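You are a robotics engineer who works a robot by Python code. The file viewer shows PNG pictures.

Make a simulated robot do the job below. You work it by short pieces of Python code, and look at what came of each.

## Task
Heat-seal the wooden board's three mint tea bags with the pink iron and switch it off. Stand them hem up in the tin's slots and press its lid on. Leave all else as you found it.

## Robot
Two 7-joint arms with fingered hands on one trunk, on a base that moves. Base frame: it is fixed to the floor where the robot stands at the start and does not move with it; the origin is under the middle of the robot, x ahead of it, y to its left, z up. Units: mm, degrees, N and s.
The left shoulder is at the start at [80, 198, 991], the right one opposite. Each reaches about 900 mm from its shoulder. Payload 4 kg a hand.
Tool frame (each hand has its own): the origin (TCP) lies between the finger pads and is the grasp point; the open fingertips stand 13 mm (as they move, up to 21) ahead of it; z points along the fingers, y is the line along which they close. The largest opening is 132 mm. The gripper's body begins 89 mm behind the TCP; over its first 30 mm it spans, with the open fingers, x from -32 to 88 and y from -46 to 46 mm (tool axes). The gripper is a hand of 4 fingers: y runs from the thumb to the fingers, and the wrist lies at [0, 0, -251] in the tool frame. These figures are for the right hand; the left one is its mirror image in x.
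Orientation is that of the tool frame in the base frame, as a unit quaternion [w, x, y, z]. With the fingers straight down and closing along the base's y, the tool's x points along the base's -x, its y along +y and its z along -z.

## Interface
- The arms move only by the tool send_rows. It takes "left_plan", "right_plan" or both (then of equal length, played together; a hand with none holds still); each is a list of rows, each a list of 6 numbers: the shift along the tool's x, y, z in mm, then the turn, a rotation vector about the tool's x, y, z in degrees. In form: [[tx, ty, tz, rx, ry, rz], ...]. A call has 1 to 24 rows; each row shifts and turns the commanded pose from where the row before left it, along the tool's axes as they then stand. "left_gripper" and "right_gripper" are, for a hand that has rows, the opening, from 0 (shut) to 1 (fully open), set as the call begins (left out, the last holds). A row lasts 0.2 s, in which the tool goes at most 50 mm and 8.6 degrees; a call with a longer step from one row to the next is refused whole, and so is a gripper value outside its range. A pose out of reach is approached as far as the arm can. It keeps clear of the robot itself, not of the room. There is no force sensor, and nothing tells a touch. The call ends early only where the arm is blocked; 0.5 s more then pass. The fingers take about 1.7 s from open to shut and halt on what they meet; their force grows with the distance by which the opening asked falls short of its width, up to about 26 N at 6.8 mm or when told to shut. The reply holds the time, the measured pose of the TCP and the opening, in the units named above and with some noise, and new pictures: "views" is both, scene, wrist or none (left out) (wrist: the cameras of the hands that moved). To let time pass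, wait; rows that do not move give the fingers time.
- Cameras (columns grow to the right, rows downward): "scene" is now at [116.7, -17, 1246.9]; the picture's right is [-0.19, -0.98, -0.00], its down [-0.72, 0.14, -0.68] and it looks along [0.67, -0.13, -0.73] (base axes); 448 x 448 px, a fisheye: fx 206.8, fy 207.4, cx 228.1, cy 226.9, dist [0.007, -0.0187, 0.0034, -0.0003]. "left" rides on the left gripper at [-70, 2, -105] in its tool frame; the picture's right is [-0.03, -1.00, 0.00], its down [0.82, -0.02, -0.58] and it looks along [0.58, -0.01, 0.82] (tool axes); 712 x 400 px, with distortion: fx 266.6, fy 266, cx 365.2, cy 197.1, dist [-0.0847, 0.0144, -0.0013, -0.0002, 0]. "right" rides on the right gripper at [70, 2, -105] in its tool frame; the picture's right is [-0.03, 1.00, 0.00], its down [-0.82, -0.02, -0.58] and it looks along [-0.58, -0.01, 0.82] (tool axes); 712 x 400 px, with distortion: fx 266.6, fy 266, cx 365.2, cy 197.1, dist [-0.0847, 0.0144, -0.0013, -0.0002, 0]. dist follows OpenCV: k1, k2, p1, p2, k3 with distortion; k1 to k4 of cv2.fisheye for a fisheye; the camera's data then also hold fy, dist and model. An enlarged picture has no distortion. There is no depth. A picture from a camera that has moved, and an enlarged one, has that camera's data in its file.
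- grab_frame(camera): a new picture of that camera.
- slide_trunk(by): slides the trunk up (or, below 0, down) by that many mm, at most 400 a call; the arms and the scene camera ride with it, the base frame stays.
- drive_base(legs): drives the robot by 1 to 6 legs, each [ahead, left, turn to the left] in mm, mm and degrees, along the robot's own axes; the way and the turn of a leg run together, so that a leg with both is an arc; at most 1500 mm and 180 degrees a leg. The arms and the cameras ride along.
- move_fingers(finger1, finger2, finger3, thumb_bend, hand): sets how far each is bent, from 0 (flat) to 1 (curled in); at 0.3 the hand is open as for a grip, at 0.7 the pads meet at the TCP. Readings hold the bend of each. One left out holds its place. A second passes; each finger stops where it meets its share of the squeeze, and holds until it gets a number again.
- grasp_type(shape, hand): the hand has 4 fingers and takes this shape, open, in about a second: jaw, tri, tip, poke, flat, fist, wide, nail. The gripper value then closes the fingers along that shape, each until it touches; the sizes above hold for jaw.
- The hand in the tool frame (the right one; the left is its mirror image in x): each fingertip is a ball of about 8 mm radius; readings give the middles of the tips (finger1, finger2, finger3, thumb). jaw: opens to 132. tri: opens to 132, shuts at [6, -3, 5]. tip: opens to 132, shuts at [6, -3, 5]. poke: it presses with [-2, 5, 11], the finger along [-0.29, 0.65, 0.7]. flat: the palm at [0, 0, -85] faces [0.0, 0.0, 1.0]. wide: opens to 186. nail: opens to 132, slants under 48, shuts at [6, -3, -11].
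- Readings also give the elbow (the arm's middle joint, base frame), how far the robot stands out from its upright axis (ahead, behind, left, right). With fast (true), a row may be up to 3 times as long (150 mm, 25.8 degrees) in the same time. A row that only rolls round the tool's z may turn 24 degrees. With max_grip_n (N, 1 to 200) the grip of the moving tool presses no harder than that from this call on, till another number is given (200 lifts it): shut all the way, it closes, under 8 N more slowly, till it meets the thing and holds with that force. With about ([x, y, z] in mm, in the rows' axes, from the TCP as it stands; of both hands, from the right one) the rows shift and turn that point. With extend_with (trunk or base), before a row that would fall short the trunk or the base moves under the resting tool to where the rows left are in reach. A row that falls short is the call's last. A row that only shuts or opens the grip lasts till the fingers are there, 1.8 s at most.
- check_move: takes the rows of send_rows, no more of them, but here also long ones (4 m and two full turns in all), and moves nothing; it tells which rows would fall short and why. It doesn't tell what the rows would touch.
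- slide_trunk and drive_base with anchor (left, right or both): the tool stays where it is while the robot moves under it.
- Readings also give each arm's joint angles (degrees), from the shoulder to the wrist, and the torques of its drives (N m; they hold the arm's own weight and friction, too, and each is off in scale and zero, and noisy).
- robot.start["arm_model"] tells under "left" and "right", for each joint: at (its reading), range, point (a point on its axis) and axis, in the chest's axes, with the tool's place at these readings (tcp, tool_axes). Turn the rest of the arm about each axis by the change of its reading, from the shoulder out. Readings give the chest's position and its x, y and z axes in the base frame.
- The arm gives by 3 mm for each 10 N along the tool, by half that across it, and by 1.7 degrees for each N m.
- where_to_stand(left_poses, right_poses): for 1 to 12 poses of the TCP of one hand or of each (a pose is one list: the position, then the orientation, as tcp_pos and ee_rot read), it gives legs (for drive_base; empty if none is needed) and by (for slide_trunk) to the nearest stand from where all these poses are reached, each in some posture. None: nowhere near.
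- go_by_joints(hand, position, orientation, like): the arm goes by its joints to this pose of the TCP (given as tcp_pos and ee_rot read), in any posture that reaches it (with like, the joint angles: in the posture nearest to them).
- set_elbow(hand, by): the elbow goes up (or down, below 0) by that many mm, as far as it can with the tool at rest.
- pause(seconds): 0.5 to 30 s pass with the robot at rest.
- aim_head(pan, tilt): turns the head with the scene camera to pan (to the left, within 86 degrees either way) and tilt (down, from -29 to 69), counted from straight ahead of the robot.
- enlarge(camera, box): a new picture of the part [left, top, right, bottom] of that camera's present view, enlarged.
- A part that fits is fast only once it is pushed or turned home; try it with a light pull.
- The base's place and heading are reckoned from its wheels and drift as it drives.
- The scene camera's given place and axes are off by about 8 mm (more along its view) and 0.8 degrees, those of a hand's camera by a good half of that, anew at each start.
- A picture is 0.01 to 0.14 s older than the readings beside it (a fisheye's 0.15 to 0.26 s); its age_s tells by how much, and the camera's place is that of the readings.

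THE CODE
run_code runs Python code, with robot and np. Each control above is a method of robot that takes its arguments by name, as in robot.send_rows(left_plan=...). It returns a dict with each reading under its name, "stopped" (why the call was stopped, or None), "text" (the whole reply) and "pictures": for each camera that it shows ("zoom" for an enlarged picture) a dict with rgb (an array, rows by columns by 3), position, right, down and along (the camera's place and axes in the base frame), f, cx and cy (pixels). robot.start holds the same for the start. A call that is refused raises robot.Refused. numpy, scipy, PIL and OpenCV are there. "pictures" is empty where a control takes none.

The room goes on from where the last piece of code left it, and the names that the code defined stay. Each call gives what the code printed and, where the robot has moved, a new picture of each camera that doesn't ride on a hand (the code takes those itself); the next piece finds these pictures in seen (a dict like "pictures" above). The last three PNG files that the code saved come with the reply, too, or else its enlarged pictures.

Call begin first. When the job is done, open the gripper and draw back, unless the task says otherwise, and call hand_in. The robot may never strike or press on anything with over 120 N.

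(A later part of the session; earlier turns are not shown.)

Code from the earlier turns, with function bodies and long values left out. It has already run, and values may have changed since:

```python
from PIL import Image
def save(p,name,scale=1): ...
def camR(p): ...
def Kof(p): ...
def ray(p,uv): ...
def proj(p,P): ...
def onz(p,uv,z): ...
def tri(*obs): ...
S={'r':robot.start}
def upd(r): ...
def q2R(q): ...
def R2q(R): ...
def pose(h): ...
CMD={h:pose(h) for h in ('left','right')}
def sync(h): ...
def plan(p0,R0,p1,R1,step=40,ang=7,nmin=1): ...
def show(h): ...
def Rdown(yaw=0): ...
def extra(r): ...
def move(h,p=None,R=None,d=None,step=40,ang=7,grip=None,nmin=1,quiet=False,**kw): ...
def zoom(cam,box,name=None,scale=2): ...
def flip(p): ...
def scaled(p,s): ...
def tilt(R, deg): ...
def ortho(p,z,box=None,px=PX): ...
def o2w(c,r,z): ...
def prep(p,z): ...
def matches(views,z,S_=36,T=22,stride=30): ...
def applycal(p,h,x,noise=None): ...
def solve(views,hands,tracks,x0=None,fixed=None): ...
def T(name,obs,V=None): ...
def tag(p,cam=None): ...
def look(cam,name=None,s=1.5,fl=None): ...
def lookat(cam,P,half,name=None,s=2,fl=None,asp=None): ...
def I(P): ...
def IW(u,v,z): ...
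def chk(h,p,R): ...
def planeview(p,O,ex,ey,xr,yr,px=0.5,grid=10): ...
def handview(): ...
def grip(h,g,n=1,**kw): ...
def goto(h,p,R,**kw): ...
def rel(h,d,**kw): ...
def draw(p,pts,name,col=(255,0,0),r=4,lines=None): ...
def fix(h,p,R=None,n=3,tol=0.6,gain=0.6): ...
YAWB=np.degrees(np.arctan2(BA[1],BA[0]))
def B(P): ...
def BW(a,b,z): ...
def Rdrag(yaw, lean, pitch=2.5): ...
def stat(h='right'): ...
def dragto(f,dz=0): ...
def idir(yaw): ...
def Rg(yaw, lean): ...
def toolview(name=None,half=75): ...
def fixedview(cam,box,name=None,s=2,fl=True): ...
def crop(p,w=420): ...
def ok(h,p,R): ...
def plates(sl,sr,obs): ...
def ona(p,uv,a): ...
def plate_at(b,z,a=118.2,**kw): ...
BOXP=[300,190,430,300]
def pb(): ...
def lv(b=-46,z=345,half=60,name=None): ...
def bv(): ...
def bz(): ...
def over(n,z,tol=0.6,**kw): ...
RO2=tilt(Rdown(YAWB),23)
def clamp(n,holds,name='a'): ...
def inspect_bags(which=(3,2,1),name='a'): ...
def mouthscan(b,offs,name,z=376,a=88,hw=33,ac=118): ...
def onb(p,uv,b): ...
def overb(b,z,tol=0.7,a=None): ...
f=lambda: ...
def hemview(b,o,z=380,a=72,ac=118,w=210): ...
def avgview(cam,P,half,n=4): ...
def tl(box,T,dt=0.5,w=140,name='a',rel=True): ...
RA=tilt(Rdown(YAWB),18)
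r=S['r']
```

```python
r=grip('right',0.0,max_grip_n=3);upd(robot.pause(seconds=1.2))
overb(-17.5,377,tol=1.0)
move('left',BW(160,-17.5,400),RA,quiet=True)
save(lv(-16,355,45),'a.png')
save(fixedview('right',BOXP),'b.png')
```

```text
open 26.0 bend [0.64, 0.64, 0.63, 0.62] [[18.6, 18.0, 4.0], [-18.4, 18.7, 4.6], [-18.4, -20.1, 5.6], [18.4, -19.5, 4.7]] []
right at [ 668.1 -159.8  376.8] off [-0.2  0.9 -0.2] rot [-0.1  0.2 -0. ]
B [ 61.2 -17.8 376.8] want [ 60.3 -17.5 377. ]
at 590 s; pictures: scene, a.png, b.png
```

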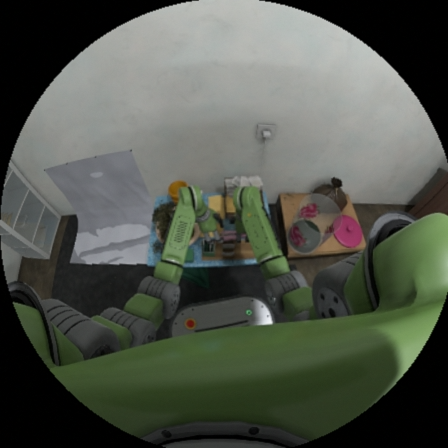

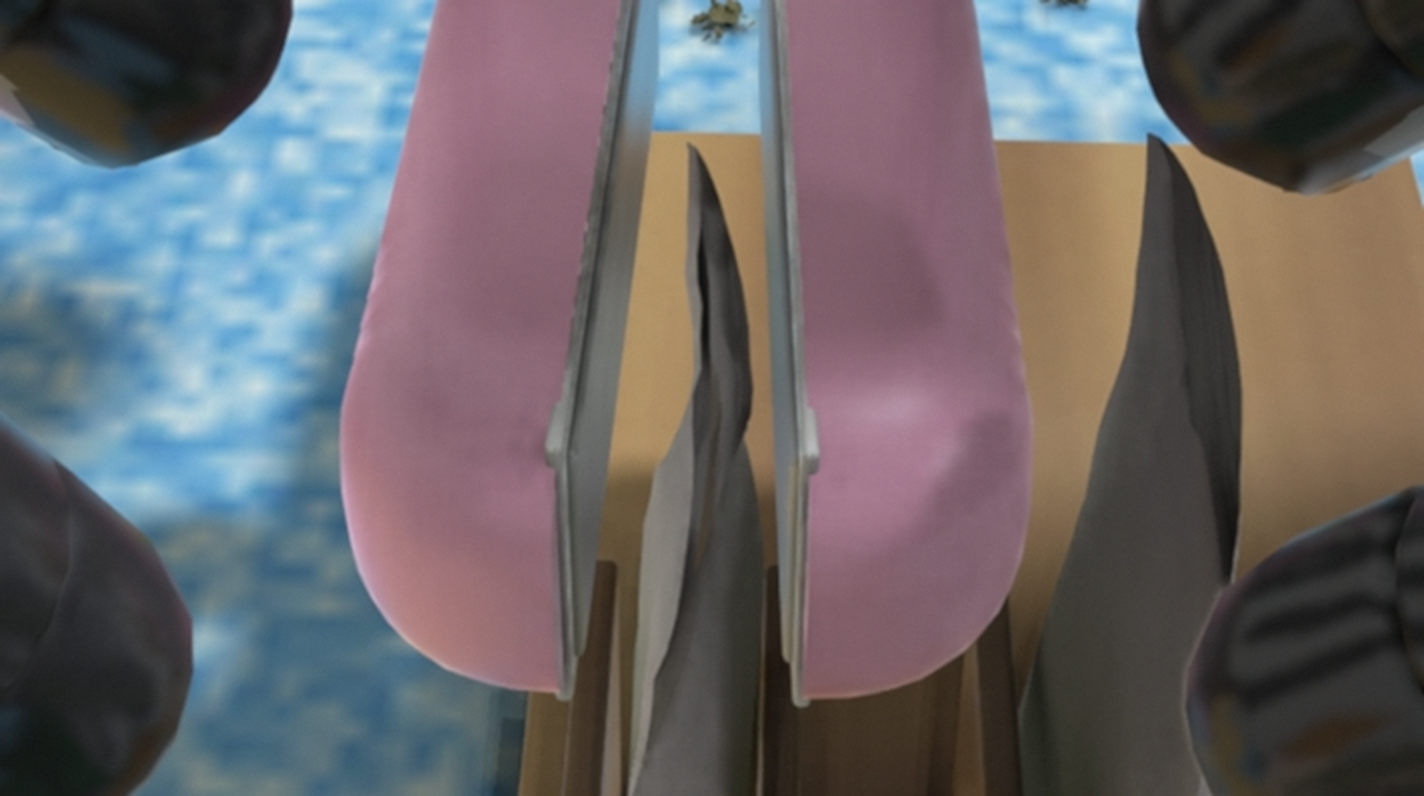

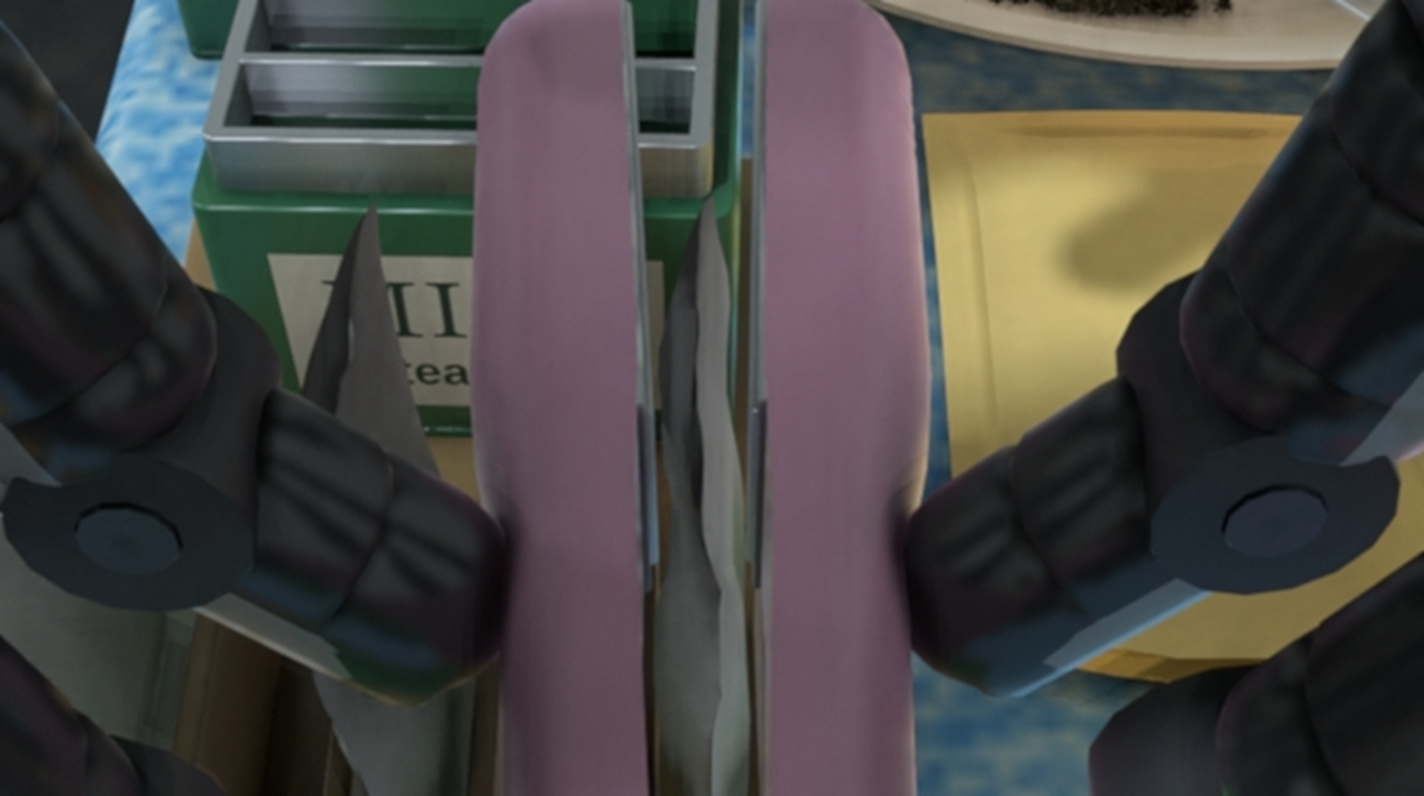

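```python
r=grip('left',35/132,n=3)
overb(-17.5,368,tol=1.2)
overb(-17.5,361,tol=0.7)
move('left',BW(146,-17.5,392),RA,step=10)
print(B(pose('left')[0]),S['r']['left_fingertips'])
look('left','l')
save(lv(-16,355,45),'a.png')
zoom('scene',[190,180,280,270],'s.png')
```

```text
open 34.1 bend [0.6, 0.6, 0.6, 0.6] [[-18.4, 24.8, 5.4], [17.7, 25.1, 5.3], [17.7, -24.9, 5.0], [-18.5, -24.5, 5.6]] []
right at [ 669.1 -160.9  368.4] off [ 0.8 -0.2  0.4] rot [-0.1  0.1 -0. ]
B [ 60.2 -16.6 368.4] want [ 60.3 -17.5 368. ]
right at [ 668.9 -159.9  360.1] off [ 0.6  0.8 -0.9] rot [ 0.  0. -0.]
B [ 61.2 -17.  360.1] want [ 60.3 -17.5 361. ]
["left joints allow a turn about the tool's z of: [150.0, -190.0]"]
left t 596.0 pos [682.8 -76.3 392. ] err [ 0.2 -0.1  0. ] rot err [-0.1  0.  -0.7] open 34.2
[145.9 -17.2 392. ] [[-18.4, 24.8, 5.4], [18.3, 25.6, 4.8], [17.7, -24.9, 5.0], [-18.2, -25.3, 6.2]]
at 596 s; pictures: scene, l.png, a.png, s.png
```

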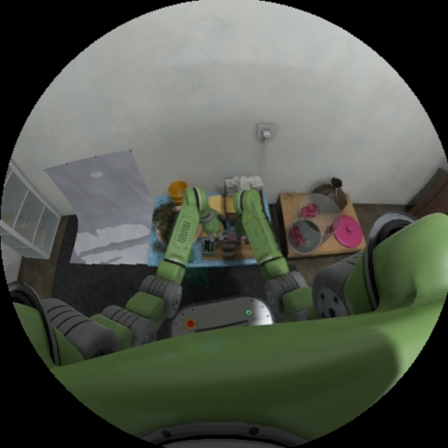

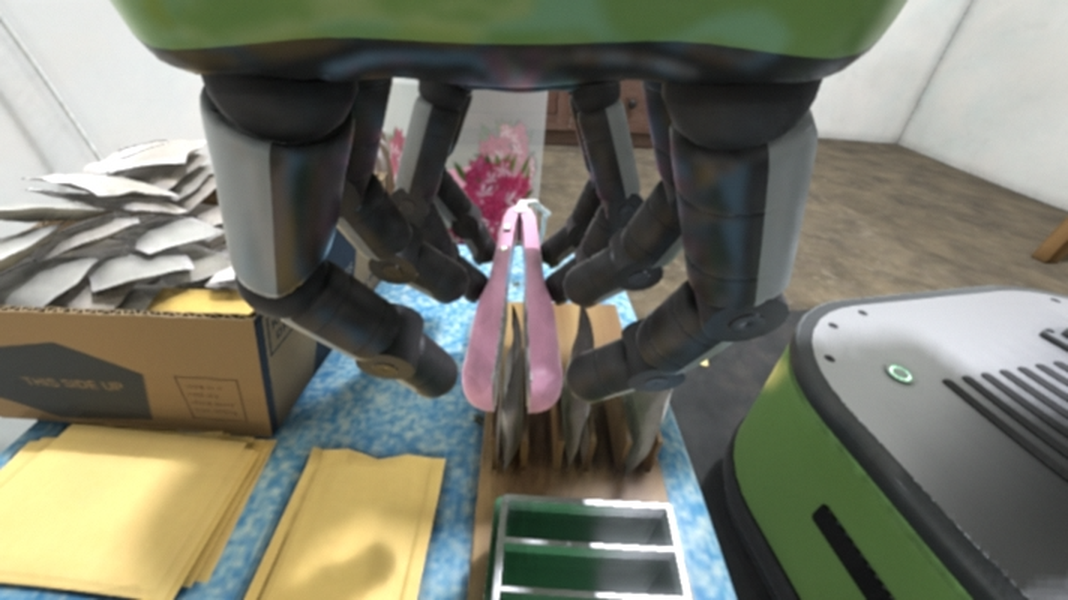

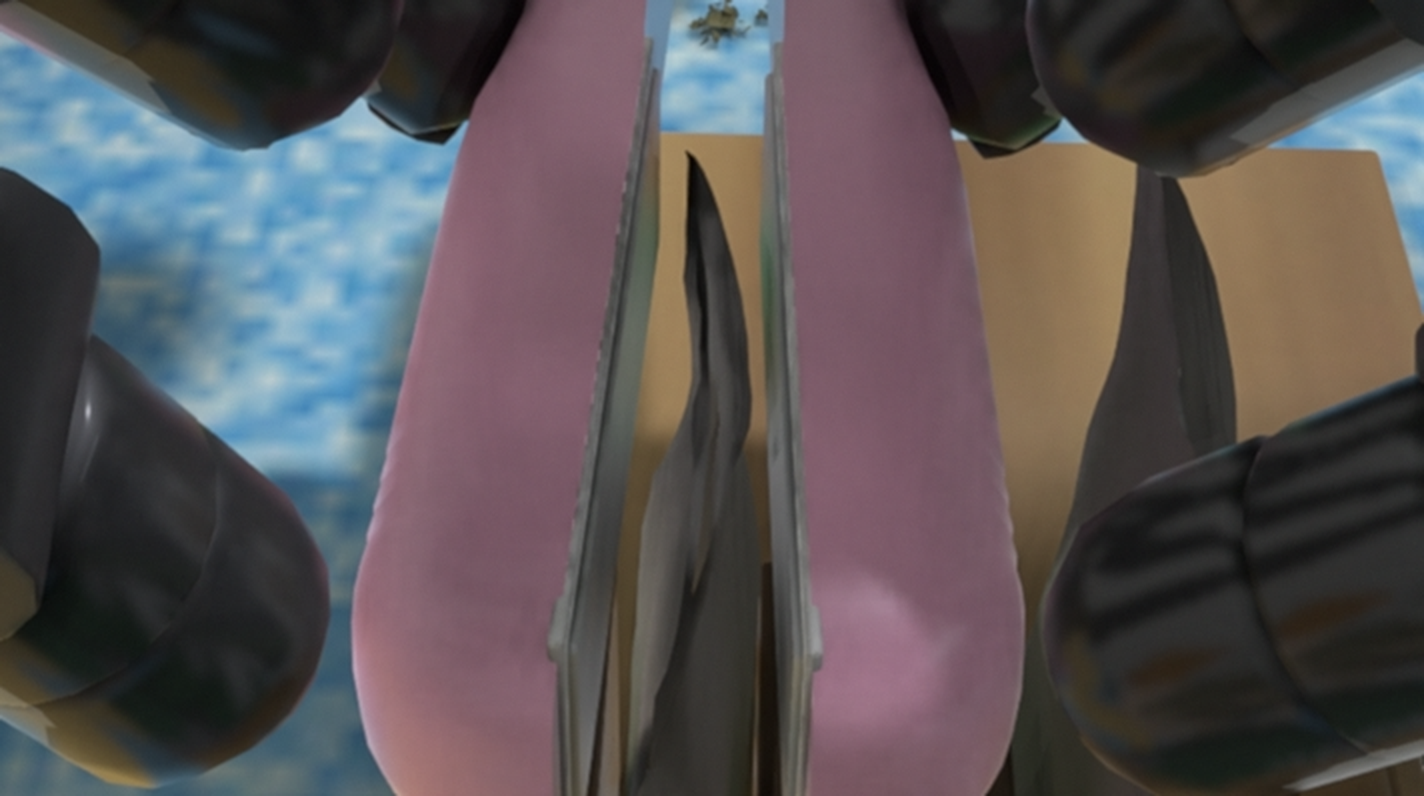

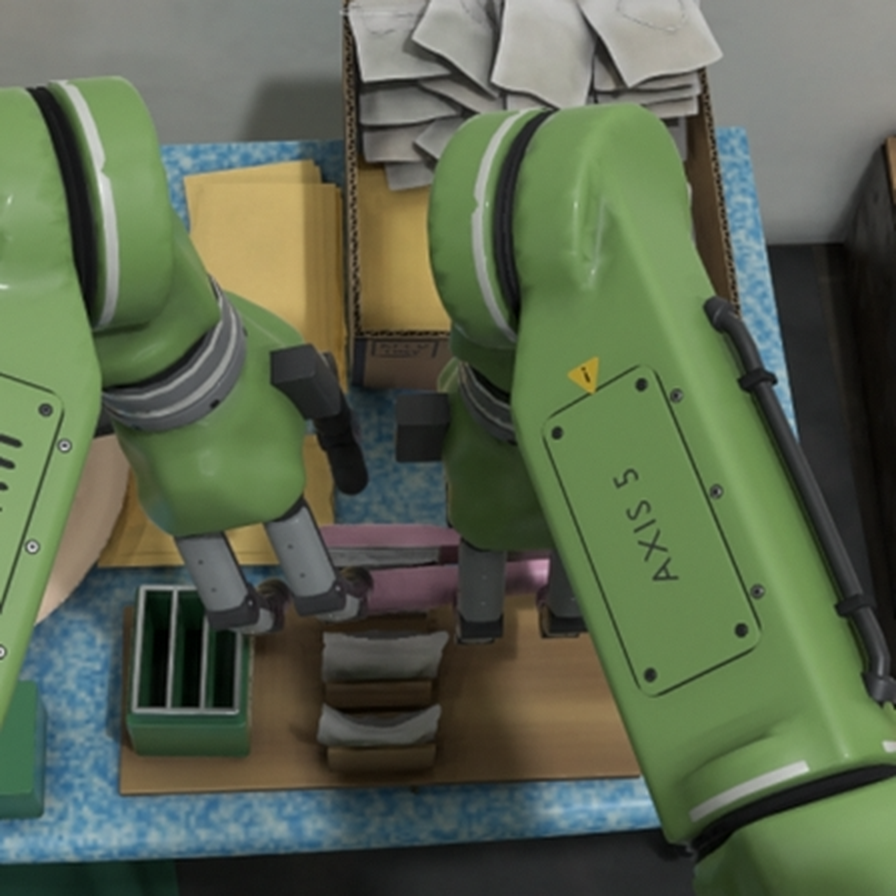

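```python
t0=upd(robot.pause(seconds=0.5))['time']
r=grip('right',0.0,max_grip_n=200);T=[r['time']-t0]
move('left',BW(146,-17.3,357.5),RA,step=18,quiet=True);T.append(S['r']['time']-t0)
i1=lv(-16,355,45)
r=grip('left',0.0,max_grip_n=200);T.append(r['time']-t0)
i2=lv(-16,355,45);j2=fixedview('right',BOXP)
r=upd(robot.pause(seconds=2.2));T.append(r['time']-t0);print(r['left_fingertips'],r['right_fingertips'],B(pose('left')[0]),B(pose('right')[0]))
i3=lv(-16,355,45)
r=grip('left',38/132,n=1);T.append(r['time']-t0)
move('left',BW(150,-17.3,395),RA,step=20,quiet=True);T.append(S['r']['time']-t0)
r=grip('right',0.0,max_grip_n=3);T.append(r['time']-t0)
upd(robot.pause(seconds=1))
i4=lv(-16,355,45)
print(np.round(T,1))
Image.fromarray(np.hstack([crop(i,460) for i in (i1,i2,i3)])).save('a.png')
save(i4,'b.png');save(j2,'c.png')
```

```text
open 24.4 bend [0.65, 0.65, 0.66, 0.63] [[17.8, 18.1, 3.5], [-17.5, 17.0, 3.8], [-17.9, -16.5, 3.2], [17.9, -16.9, 3.5]] []
open 0.4 bend [0.7, 0.63, 0.63, 0.7] [[-18.3, 8.9, 6.9], [17.9, 19.2, 5.2], [18.3, -21.3, 3.9], [-17.8, -1.4, 6.2]] []
[[-18.3, 8.9, 6.9], [17.7, 19.9, 4.5], [18.3, -21.3, 3.9], [-17.3, -0.7, 5.5]] [[17.8, 18.1, 3.5], [-17.5, 17.0, 3.8], [-17.7, -17.0, 3.0], [17.9, -16.9, 3.5]] [147.4 -18.4 356.7] [ 61.4 -16.9 360.3]
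open 38.0 bend [0.59, 0.58, 0.58, 0.59] [[-18.1, 25.7, 4.6], [17.7, 27.0, 4.8], [18.0, -27.7, 5.1], [-18.8, -27.5, 4.7]] []
open 24.5 bend [0.65, 0.65, 0.64, 0.63] [[17.8, 18.1, 3.5], [-18.9, 17.8, 3.5], [-17.8, -18.1, 5.5], [17.9, -17.8, 4.1]] []
[0.7 1.6 3.8 6.6 7.7 8.7 9.4]
at 607 s; pictures: scene, a.png, b.png, c.png
```

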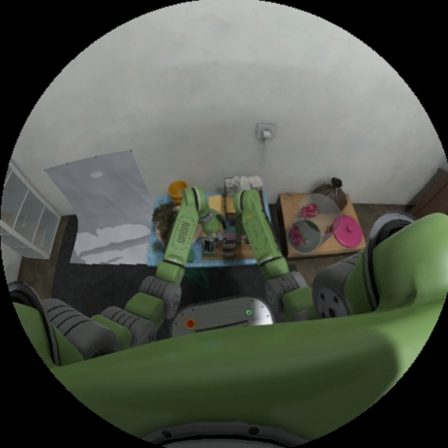

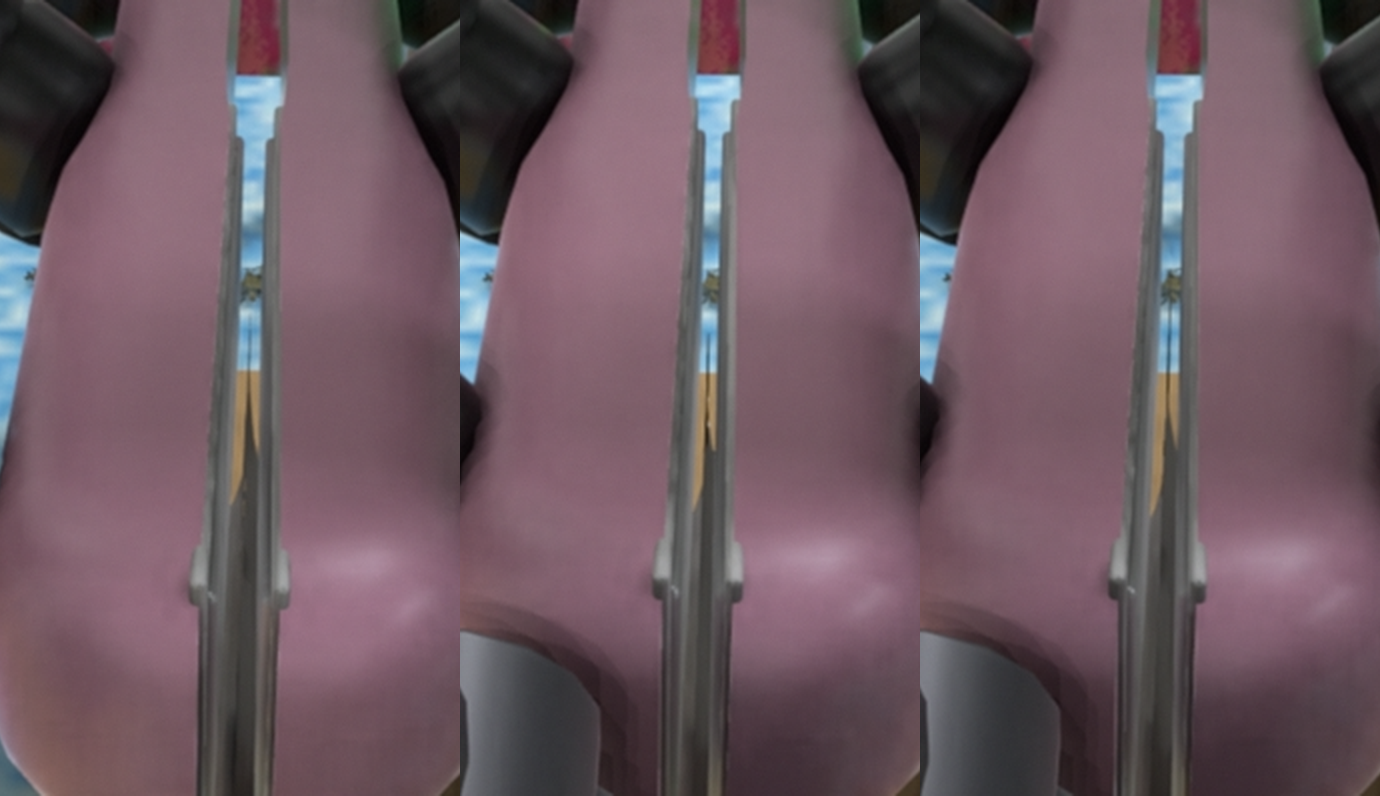

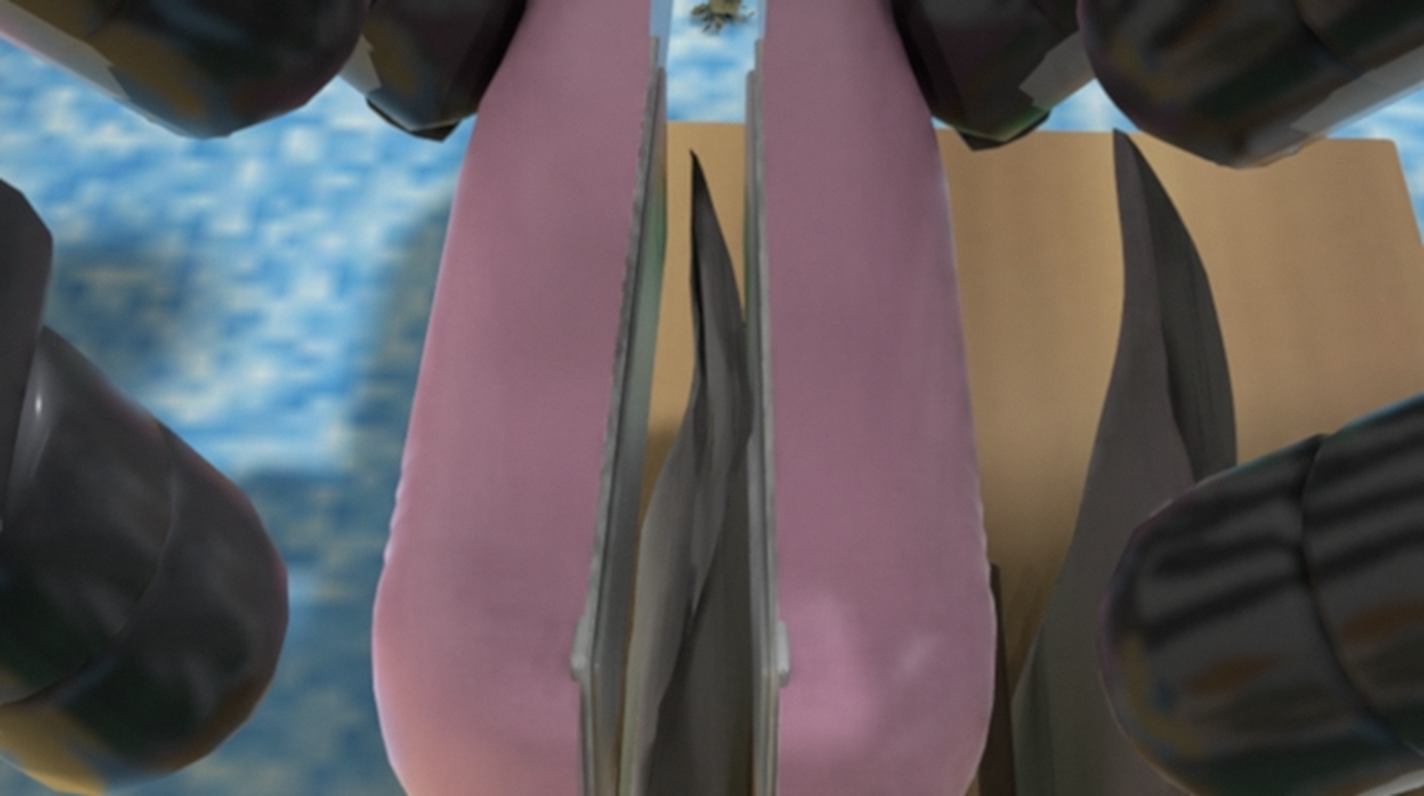

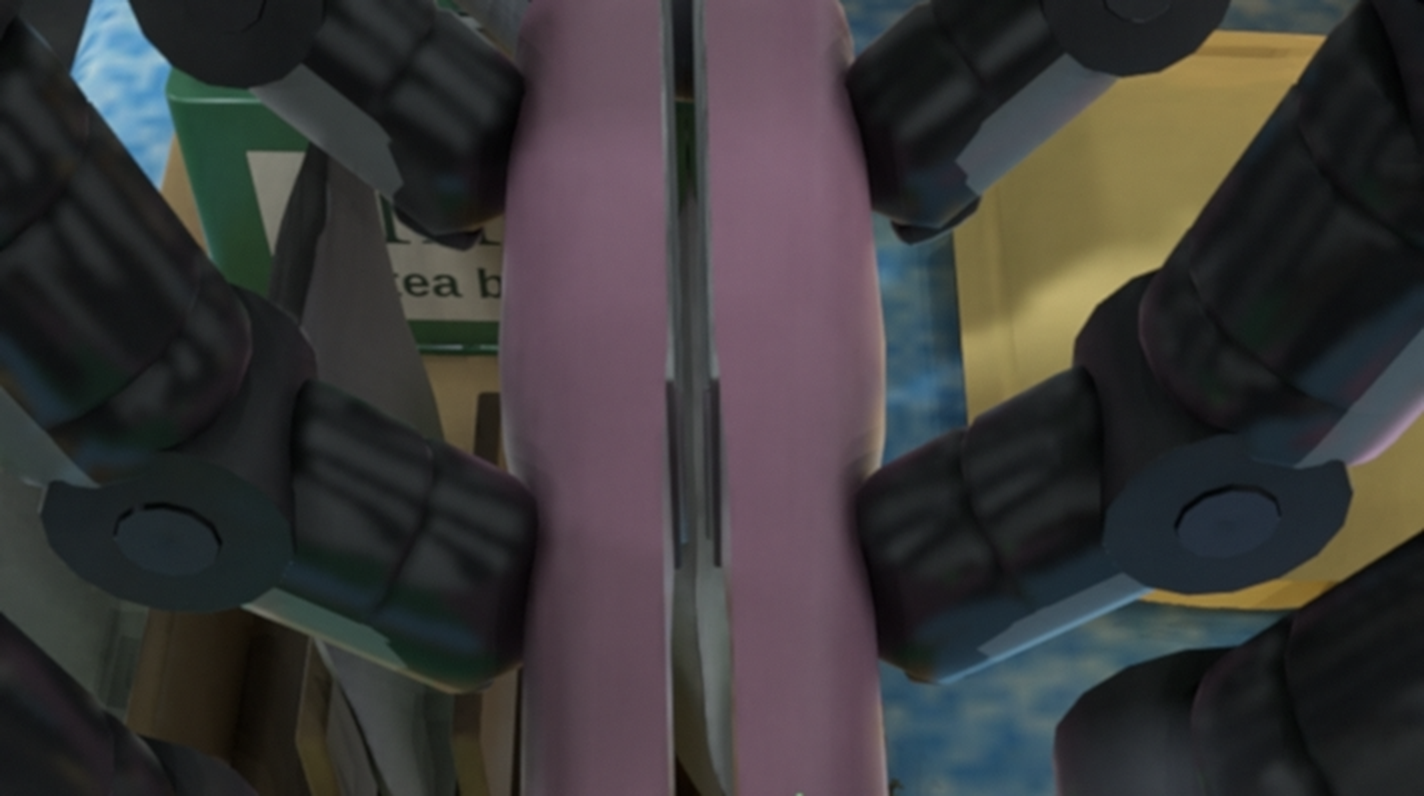

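```python
move('left',BW(170,-17.5,415),RA,quiet=True)
overb(-17.3,385,tol=2.5)
SEALA=58.3
overb(-50,385,tol=1.0)
move('left',BW(165,-50,405),RA,quiet=True)
overb(-50,377,tol=1.0)
r=grip('left',32/132,n=3)
save(lv(-48,355,45),'a.png')
save(fixedview('right',BOXP),'b.png')
```

```text
right at [ 667.4 -161.8  384.9] off [-1.  -1.1 -0.1] rot [-0.  -0.2 -0. ]
B [ 59.1 -18.2 384.9] want [ 60.3 -17.3 385. ]
right at [ 635.6 -156.9  385.1] off [-0.3  0.3  0.1] rot [-0.  -0.2 -0. ]
B [ 58.6 -50.3 385.1] want [ 58.3 -50.  385. ]
right at [ 635.7 -157.9  377.6] off [-0.2 -0.7  0.6] rot [ 0.  0. -0.]
B [ 57.6 -50.1 377.6] want [ 58.3 -50.  377. ]
open 31.5 bend [0.61, 0.61, 0.61, 0.61] [[-18.5, 23.8, 5.4], [18.0, 23.0, 5.4], [18.5, -23.5, 4.7], [-18.3, -24.1, 5.1]] []
at 612 s; pictures: scene, a.png, b.png
```

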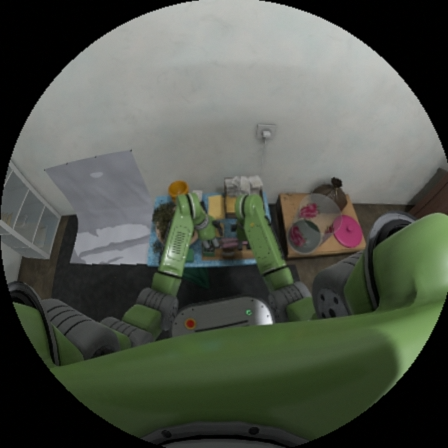

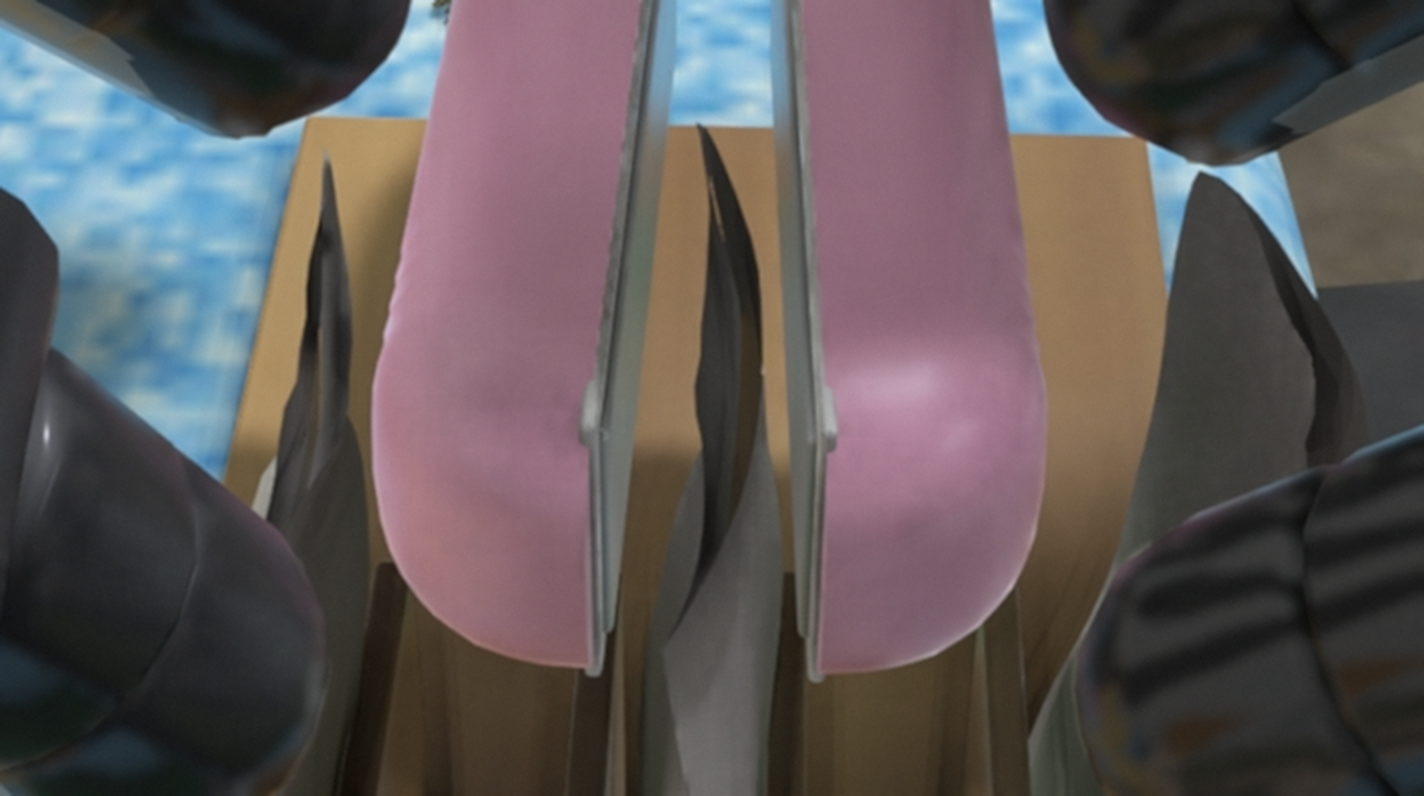

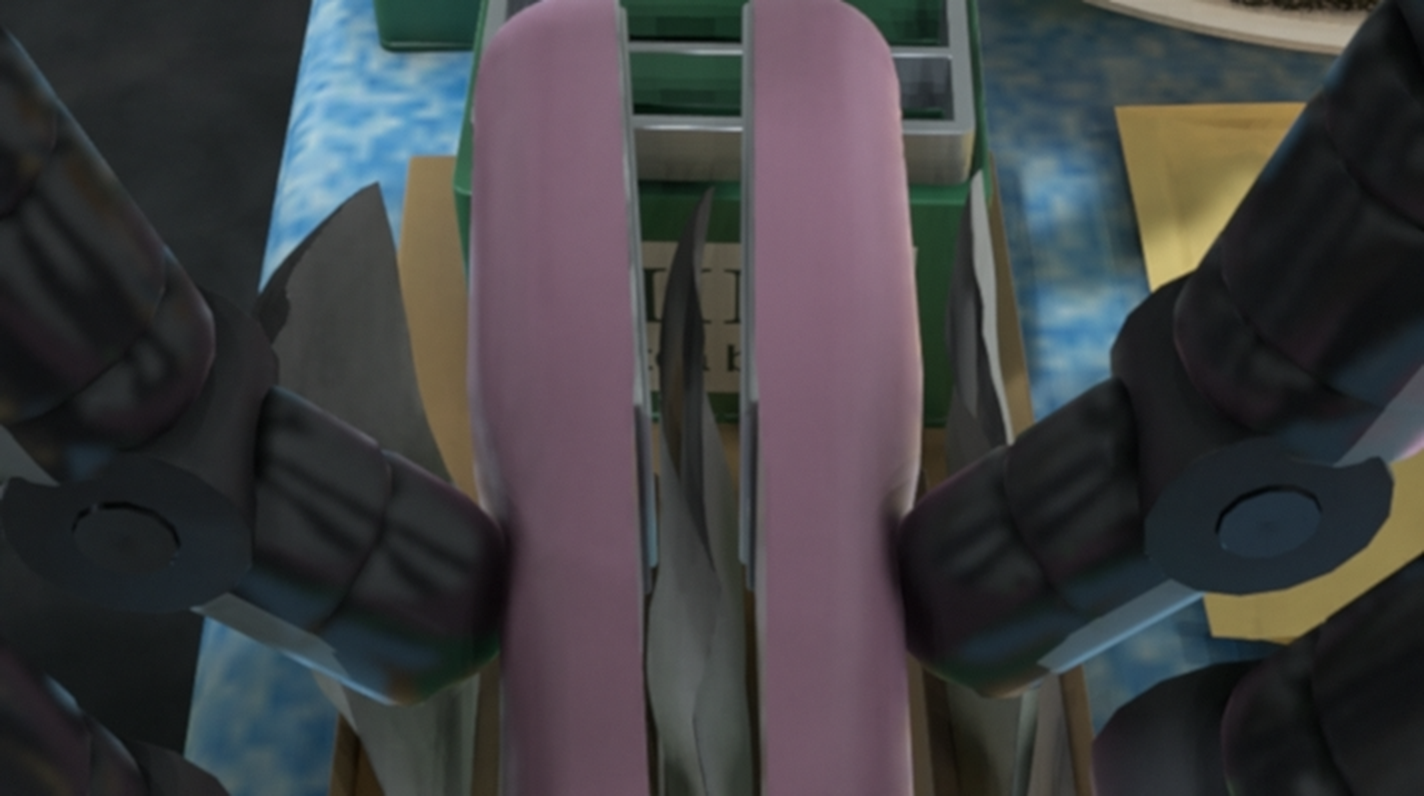

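```python
move('right',BW(-40,-50,400),CMD['right'][1],quiet=True) if False else None
overb(-50,392,tol=3)
r=grip('right',0.0,max_grip_n=7)
move('right',BW(-75,-30,410),CMD['right'][1],quiet=True)
r=grip('left',1.0,n=1)
ims=[]
for o in (14,7,0,-7,-14,-21):
    move('left',BW(140,-48+o,385),RA,quiet=True)
    p=robot.grab_frame(camera='left')['pictures']['left'];uv=proj(p,BW(116,-48,352))
    zz=robot.enlarge(camera='left',box=[int(uv[0]-66),int(uv[1]-37),int(uv[0]+66),int(uv[1]+37)])['pictures']['zoom']
    if zz['down'][2]>0: zz=flip(zz)
    im=np.asarray(Image.fromarray(np.ascontiguousarray(zz['rgb'])).resize((1780,1000),Image.BICUBIC))
    c=im[:,890-115:890+115].astype(float)
    ims.append(np.clip(255*(c/np.percentile(c,99))**0.6,0,255).astype(np.uint8))
Image.fromarray(np.hstack(ims)).save('a.png')
```

```text
right at [ 635.7 -158.   391.9] off [-0.2 -0.8 -0.1] rot [-0.  -0.2 -0. ]
B [ 57.5 -50.  391.9] want [ 58.3 -50.  392. ]
open 24.7 bend [0.65, 0.64, 0.64, 0.63] [[17.9, 17.0, 4.0], [-18.9, 18.4, 4.0], [-18.3, -18.4, 2.9], [18.9, -18.3, 4.4]] []
open 132.0 bend [0.29, 0.29, 0.29, 0.3] [[-18.1, 73.6, 6.3], [18.1, 75.1, 6.1], [18.0, -74.1, 4.6], [-18.4, -74.2, 5.7]] []
at 620 s; pictures: scene, a.png
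```

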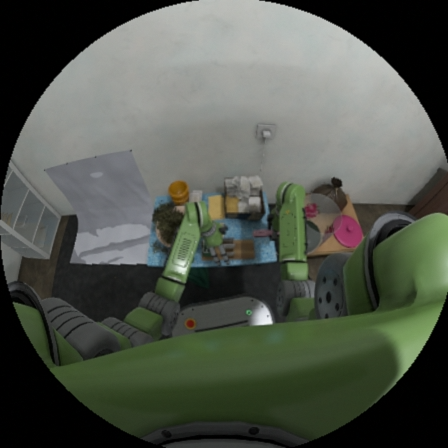

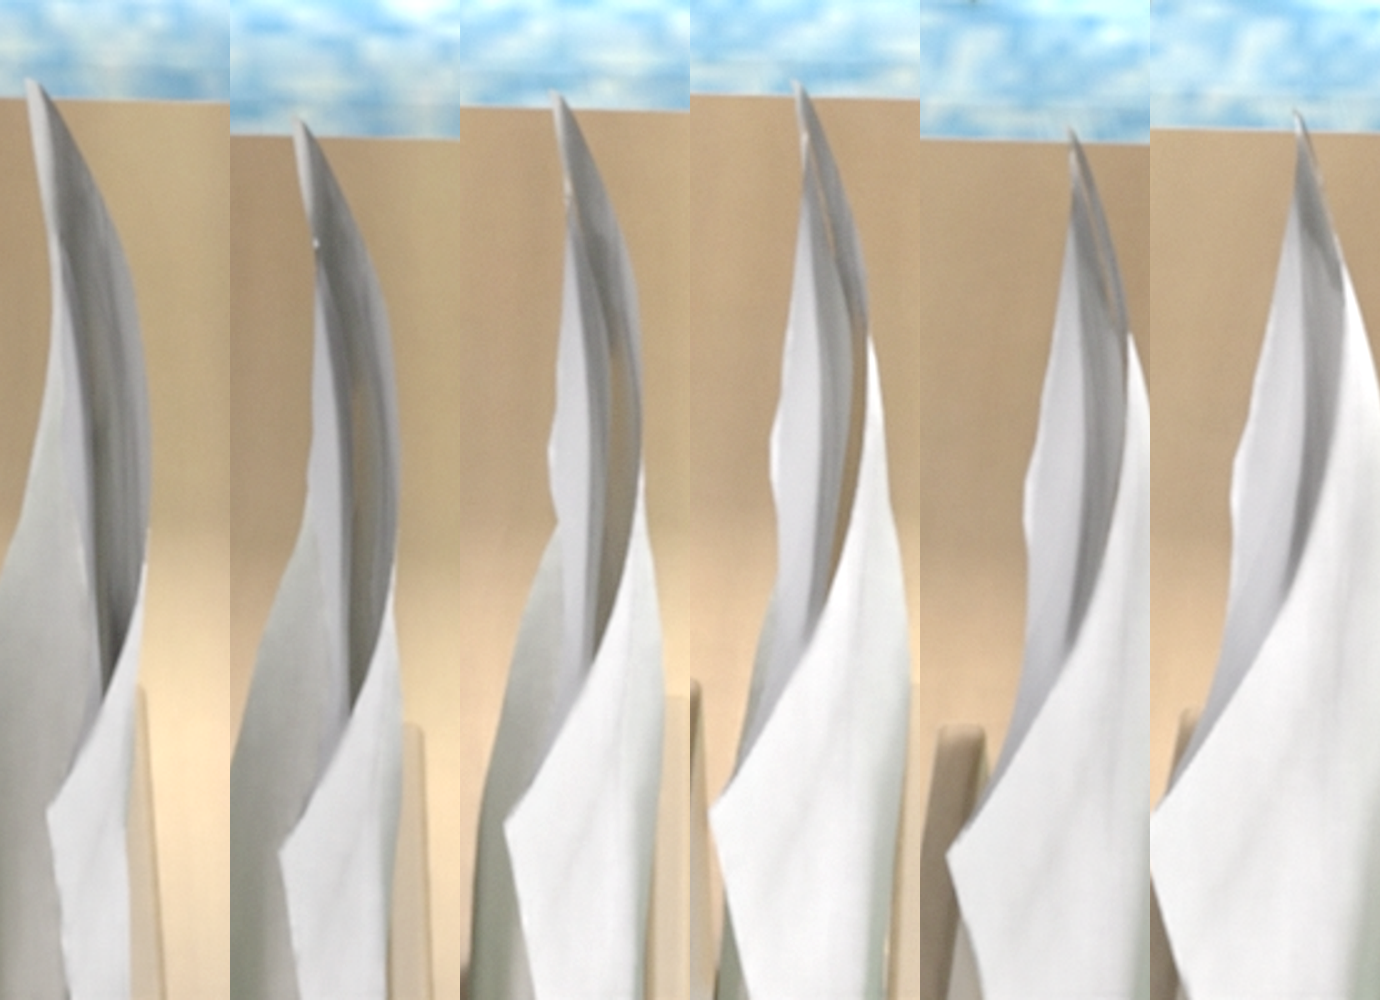

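```python
move('left',BW(170,-50,410),RA,quiet=True)
r=grip('left',60/132,n=2);r=grip('left',32/132,n=3)
overb(-50.3,388,tol=1.0)
r=grip('right',0.0,max_grip_n=3);upd(robot.pause(seconds=1.2))
overb(-50.3,376,tol=0.8)
i0=lv(-48,355,45)
overb(-50.3,366,tol=1.0)
overb(-50,357,tol=0.7)
move('left',BW(144,-50,390),RA,step=10)
print(B(pose('left')[0]),S['r']['left_fingertips'])
i1=lv(-48,355,45)
save(i0,'a.png');save(i1,'b.png')
```

```text
open 59.3 bend [0.52, 0.52, 0.52, 0.52] [[-17.6, 37.0, 4.9], [17.8, 37.3, 4.9], [18.2, -37.0, 4.5], [-17.5, -37.4, 4.4]] []
open 32.0 bend [0.61, 0.61, 0.61, 0.6] [[-18.2, 23.3, 5.2], [18.8, 23.4, 5.4], [18.1, -24.4, 4.8], [-18.4, -23.2, 4.5]] []
right at [ 635.8 -157.9  387.5] off [ 0.2 -0.7 -0.5] rot [ 0.2 -0.  -0. ]
B [ 57.6 -50.  387.5] want [ 58.3 -50.3 388. ]
open 25.3 bend [0.64, 0.64, 0.64, 0.62] [[18.2, 18.6, 5.0], [-18.0, 19.3, 4.8], [-18.3, -18.9, 4.3], [19.0, -18.1, 3.5]] []
right at [ 635.1 -159.4  375.9] off [-0.5 -2.2 -0.1] rot [ 0.2 -0.  -0. ]
B [ 56.  -50.4 375.9] want [ 58.3 -50.3 376. ]
right at [ 635.7 -157.5  366.6] off [ 0.1 -0.3  0.6] rot [ 0.1  0.1 -0. ]
B [ 58.  -50.1 366.6] want [ 58.3 -50.3 366. ]
right at [ 635.4 -157.8  357.2] off [-0.5 -0.6  0.2] rot [ 0.  -0.4 -0. ]
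B [ 57.7 -50.4 357.2] want [ 58.3 -50.  357. ]
["left joints allow a turn about the tool's z of: [150.0, -190.0]"]
left t 637.4 pos [648.  -70.9 389.5] err [-2.2  1.9 -0.5] rot err [-0.1  0.1 -0.5] open 32.1
[145.5 -52.5 389.5] [[-18.2, 23.3, 5.2], [17.8, 24.1, 4.9], [18.1, -24.4, 4.8], [-18.5, -23.2, 5.4]]
at 637 s; pictures: scene, a.png, b.png
```

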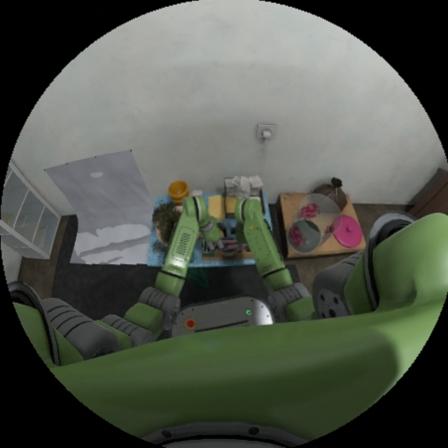

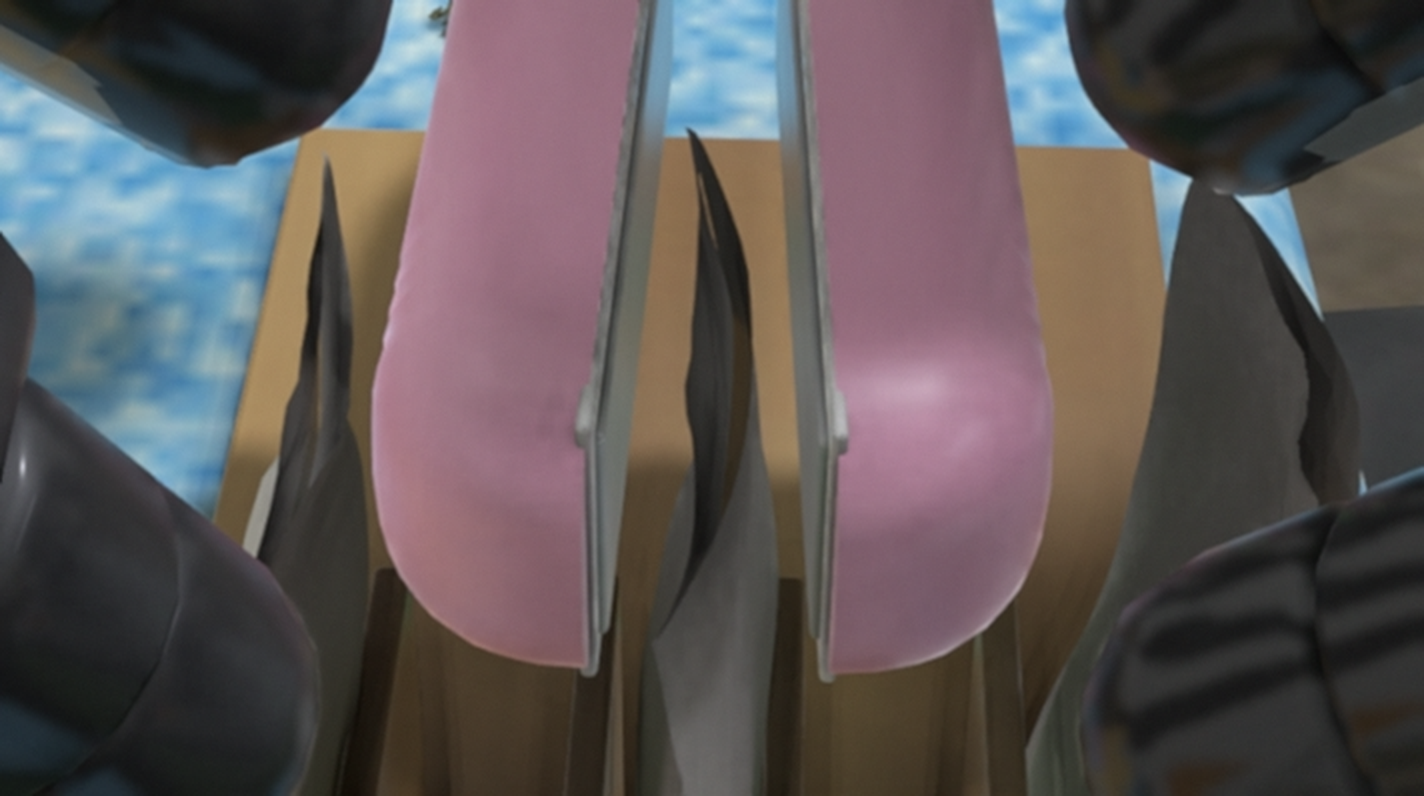

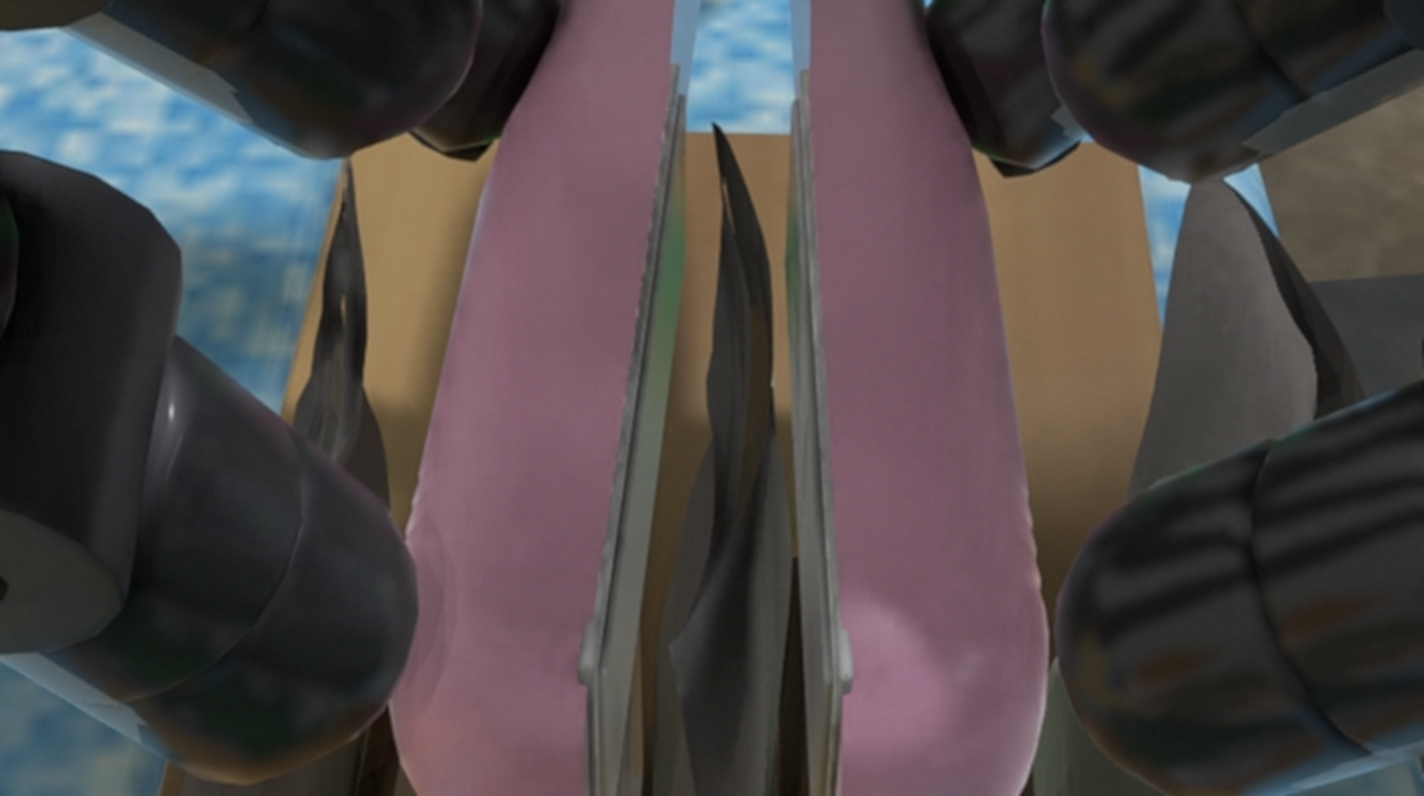

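```python
overb(-50,358.3,tol=0.7)
move('left',BW(143,-48.6,385),RA,step=10,quiet=True);print(B(pose('left')[0]))
t0=upd(robot.pause(seconds=0.5))['time']
r=grip('right',0.0,max_grip_n=200);T=[r['time']-t0]
move('left',BW(143,-48.8,356),RA,step=15,quiet=True);T.append(S['r']['time']-t0)
i1=lv(-48,355,45)
r=upd(robot.move_fingers(finger2=0.85,finger3=0.85,hand='left'));T.append(r['time']-t0);print(r['left_fingertips'],r['left_bend'],B(pose('left')[0]))
i2=lv(-48,355,45);j2=fixedview('right',BOXP)
r=upd(robot.pause(seconds=max(0.5,10.3-(r['time']-t0))));T.append(r['time']-t0);print(r['left_fingertips'],r['right_fingertips'],B(pose('left')[0]),B(pose('right')[0]))
i3=lv(-48,355,45)
r=upd(robot.move_fingers(finger2=0.59,finger3=0.59,hand='left'));T.append(r['time']-t0)
move('left',BW(150,-49.5,395),RA,step=20,quiet=True);T.append(S['r']['time']-t0)
r=grip('right',0.0,max_grip_n=3);T.append(r['time']-t0)
upd(robot.pause(seconds=1.2))
i4=lv(-48,355,45)
print(np.round(T,1))
Image.fromarray(np.hstack([crop(i,460) for i in (i1,i2,i3)])).save('a.png')
save(i4,'b.png');save(j2,'c.png')
```

```text
right at [ 636.8 -156.7  357.8] off [ 0.9  0.5 -0.5] rot [ 0.1 -0.2 -0. ]
B [ 59.  -49.2 357.8] want [ 58.3 -50.  358.3]
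[145.1 -50.1 385.1]
open 24.8 bend [0.65, 0.65, 0.65, 0.63] [[18.1, 17.0, 4.3], [-18.3, 17.1, 4.4], [-18.0, -17.9, 2.8], [19.6, -17.0, 3.8]] []
[[-18.2, 23.3, 5.2], [17.8, 20.3, 4.6], [18.2, -21.4, 5.0], [-18.5, -23.2, 5.4]] [0.61, 0.62, 0.62, 0.6] [144.9 -51.8 355.1]
[[-18.2, 23.3, 5.2], [17.8, 20.3, 4.6], [18.2, -21.4, 5.0], [-18.5, -23.2, 5.4]] [[18.1, 17.0, 4.3], [-18.3, 17.1, 4.4], [-18.0, -17.9, 2.8], [18.0, -16.5, 2.7]] [144.8 -51.6 355.1] [ 57.9 -50.3 358.6]
open 24.6 bend [0.65, 0.65, 0.63, 0.63] [[18.1, 17.0, 4.3], [-18.3, 17.1, 4.4], [-17.7, -19.4, 4.3], [18.7, -19.0, 4.0]] []
[ 0.7  1.5  2.7 10.8 12.  12.9 13.6]
at 657 s; pictures: scene, a.png, b.png, c.png
```

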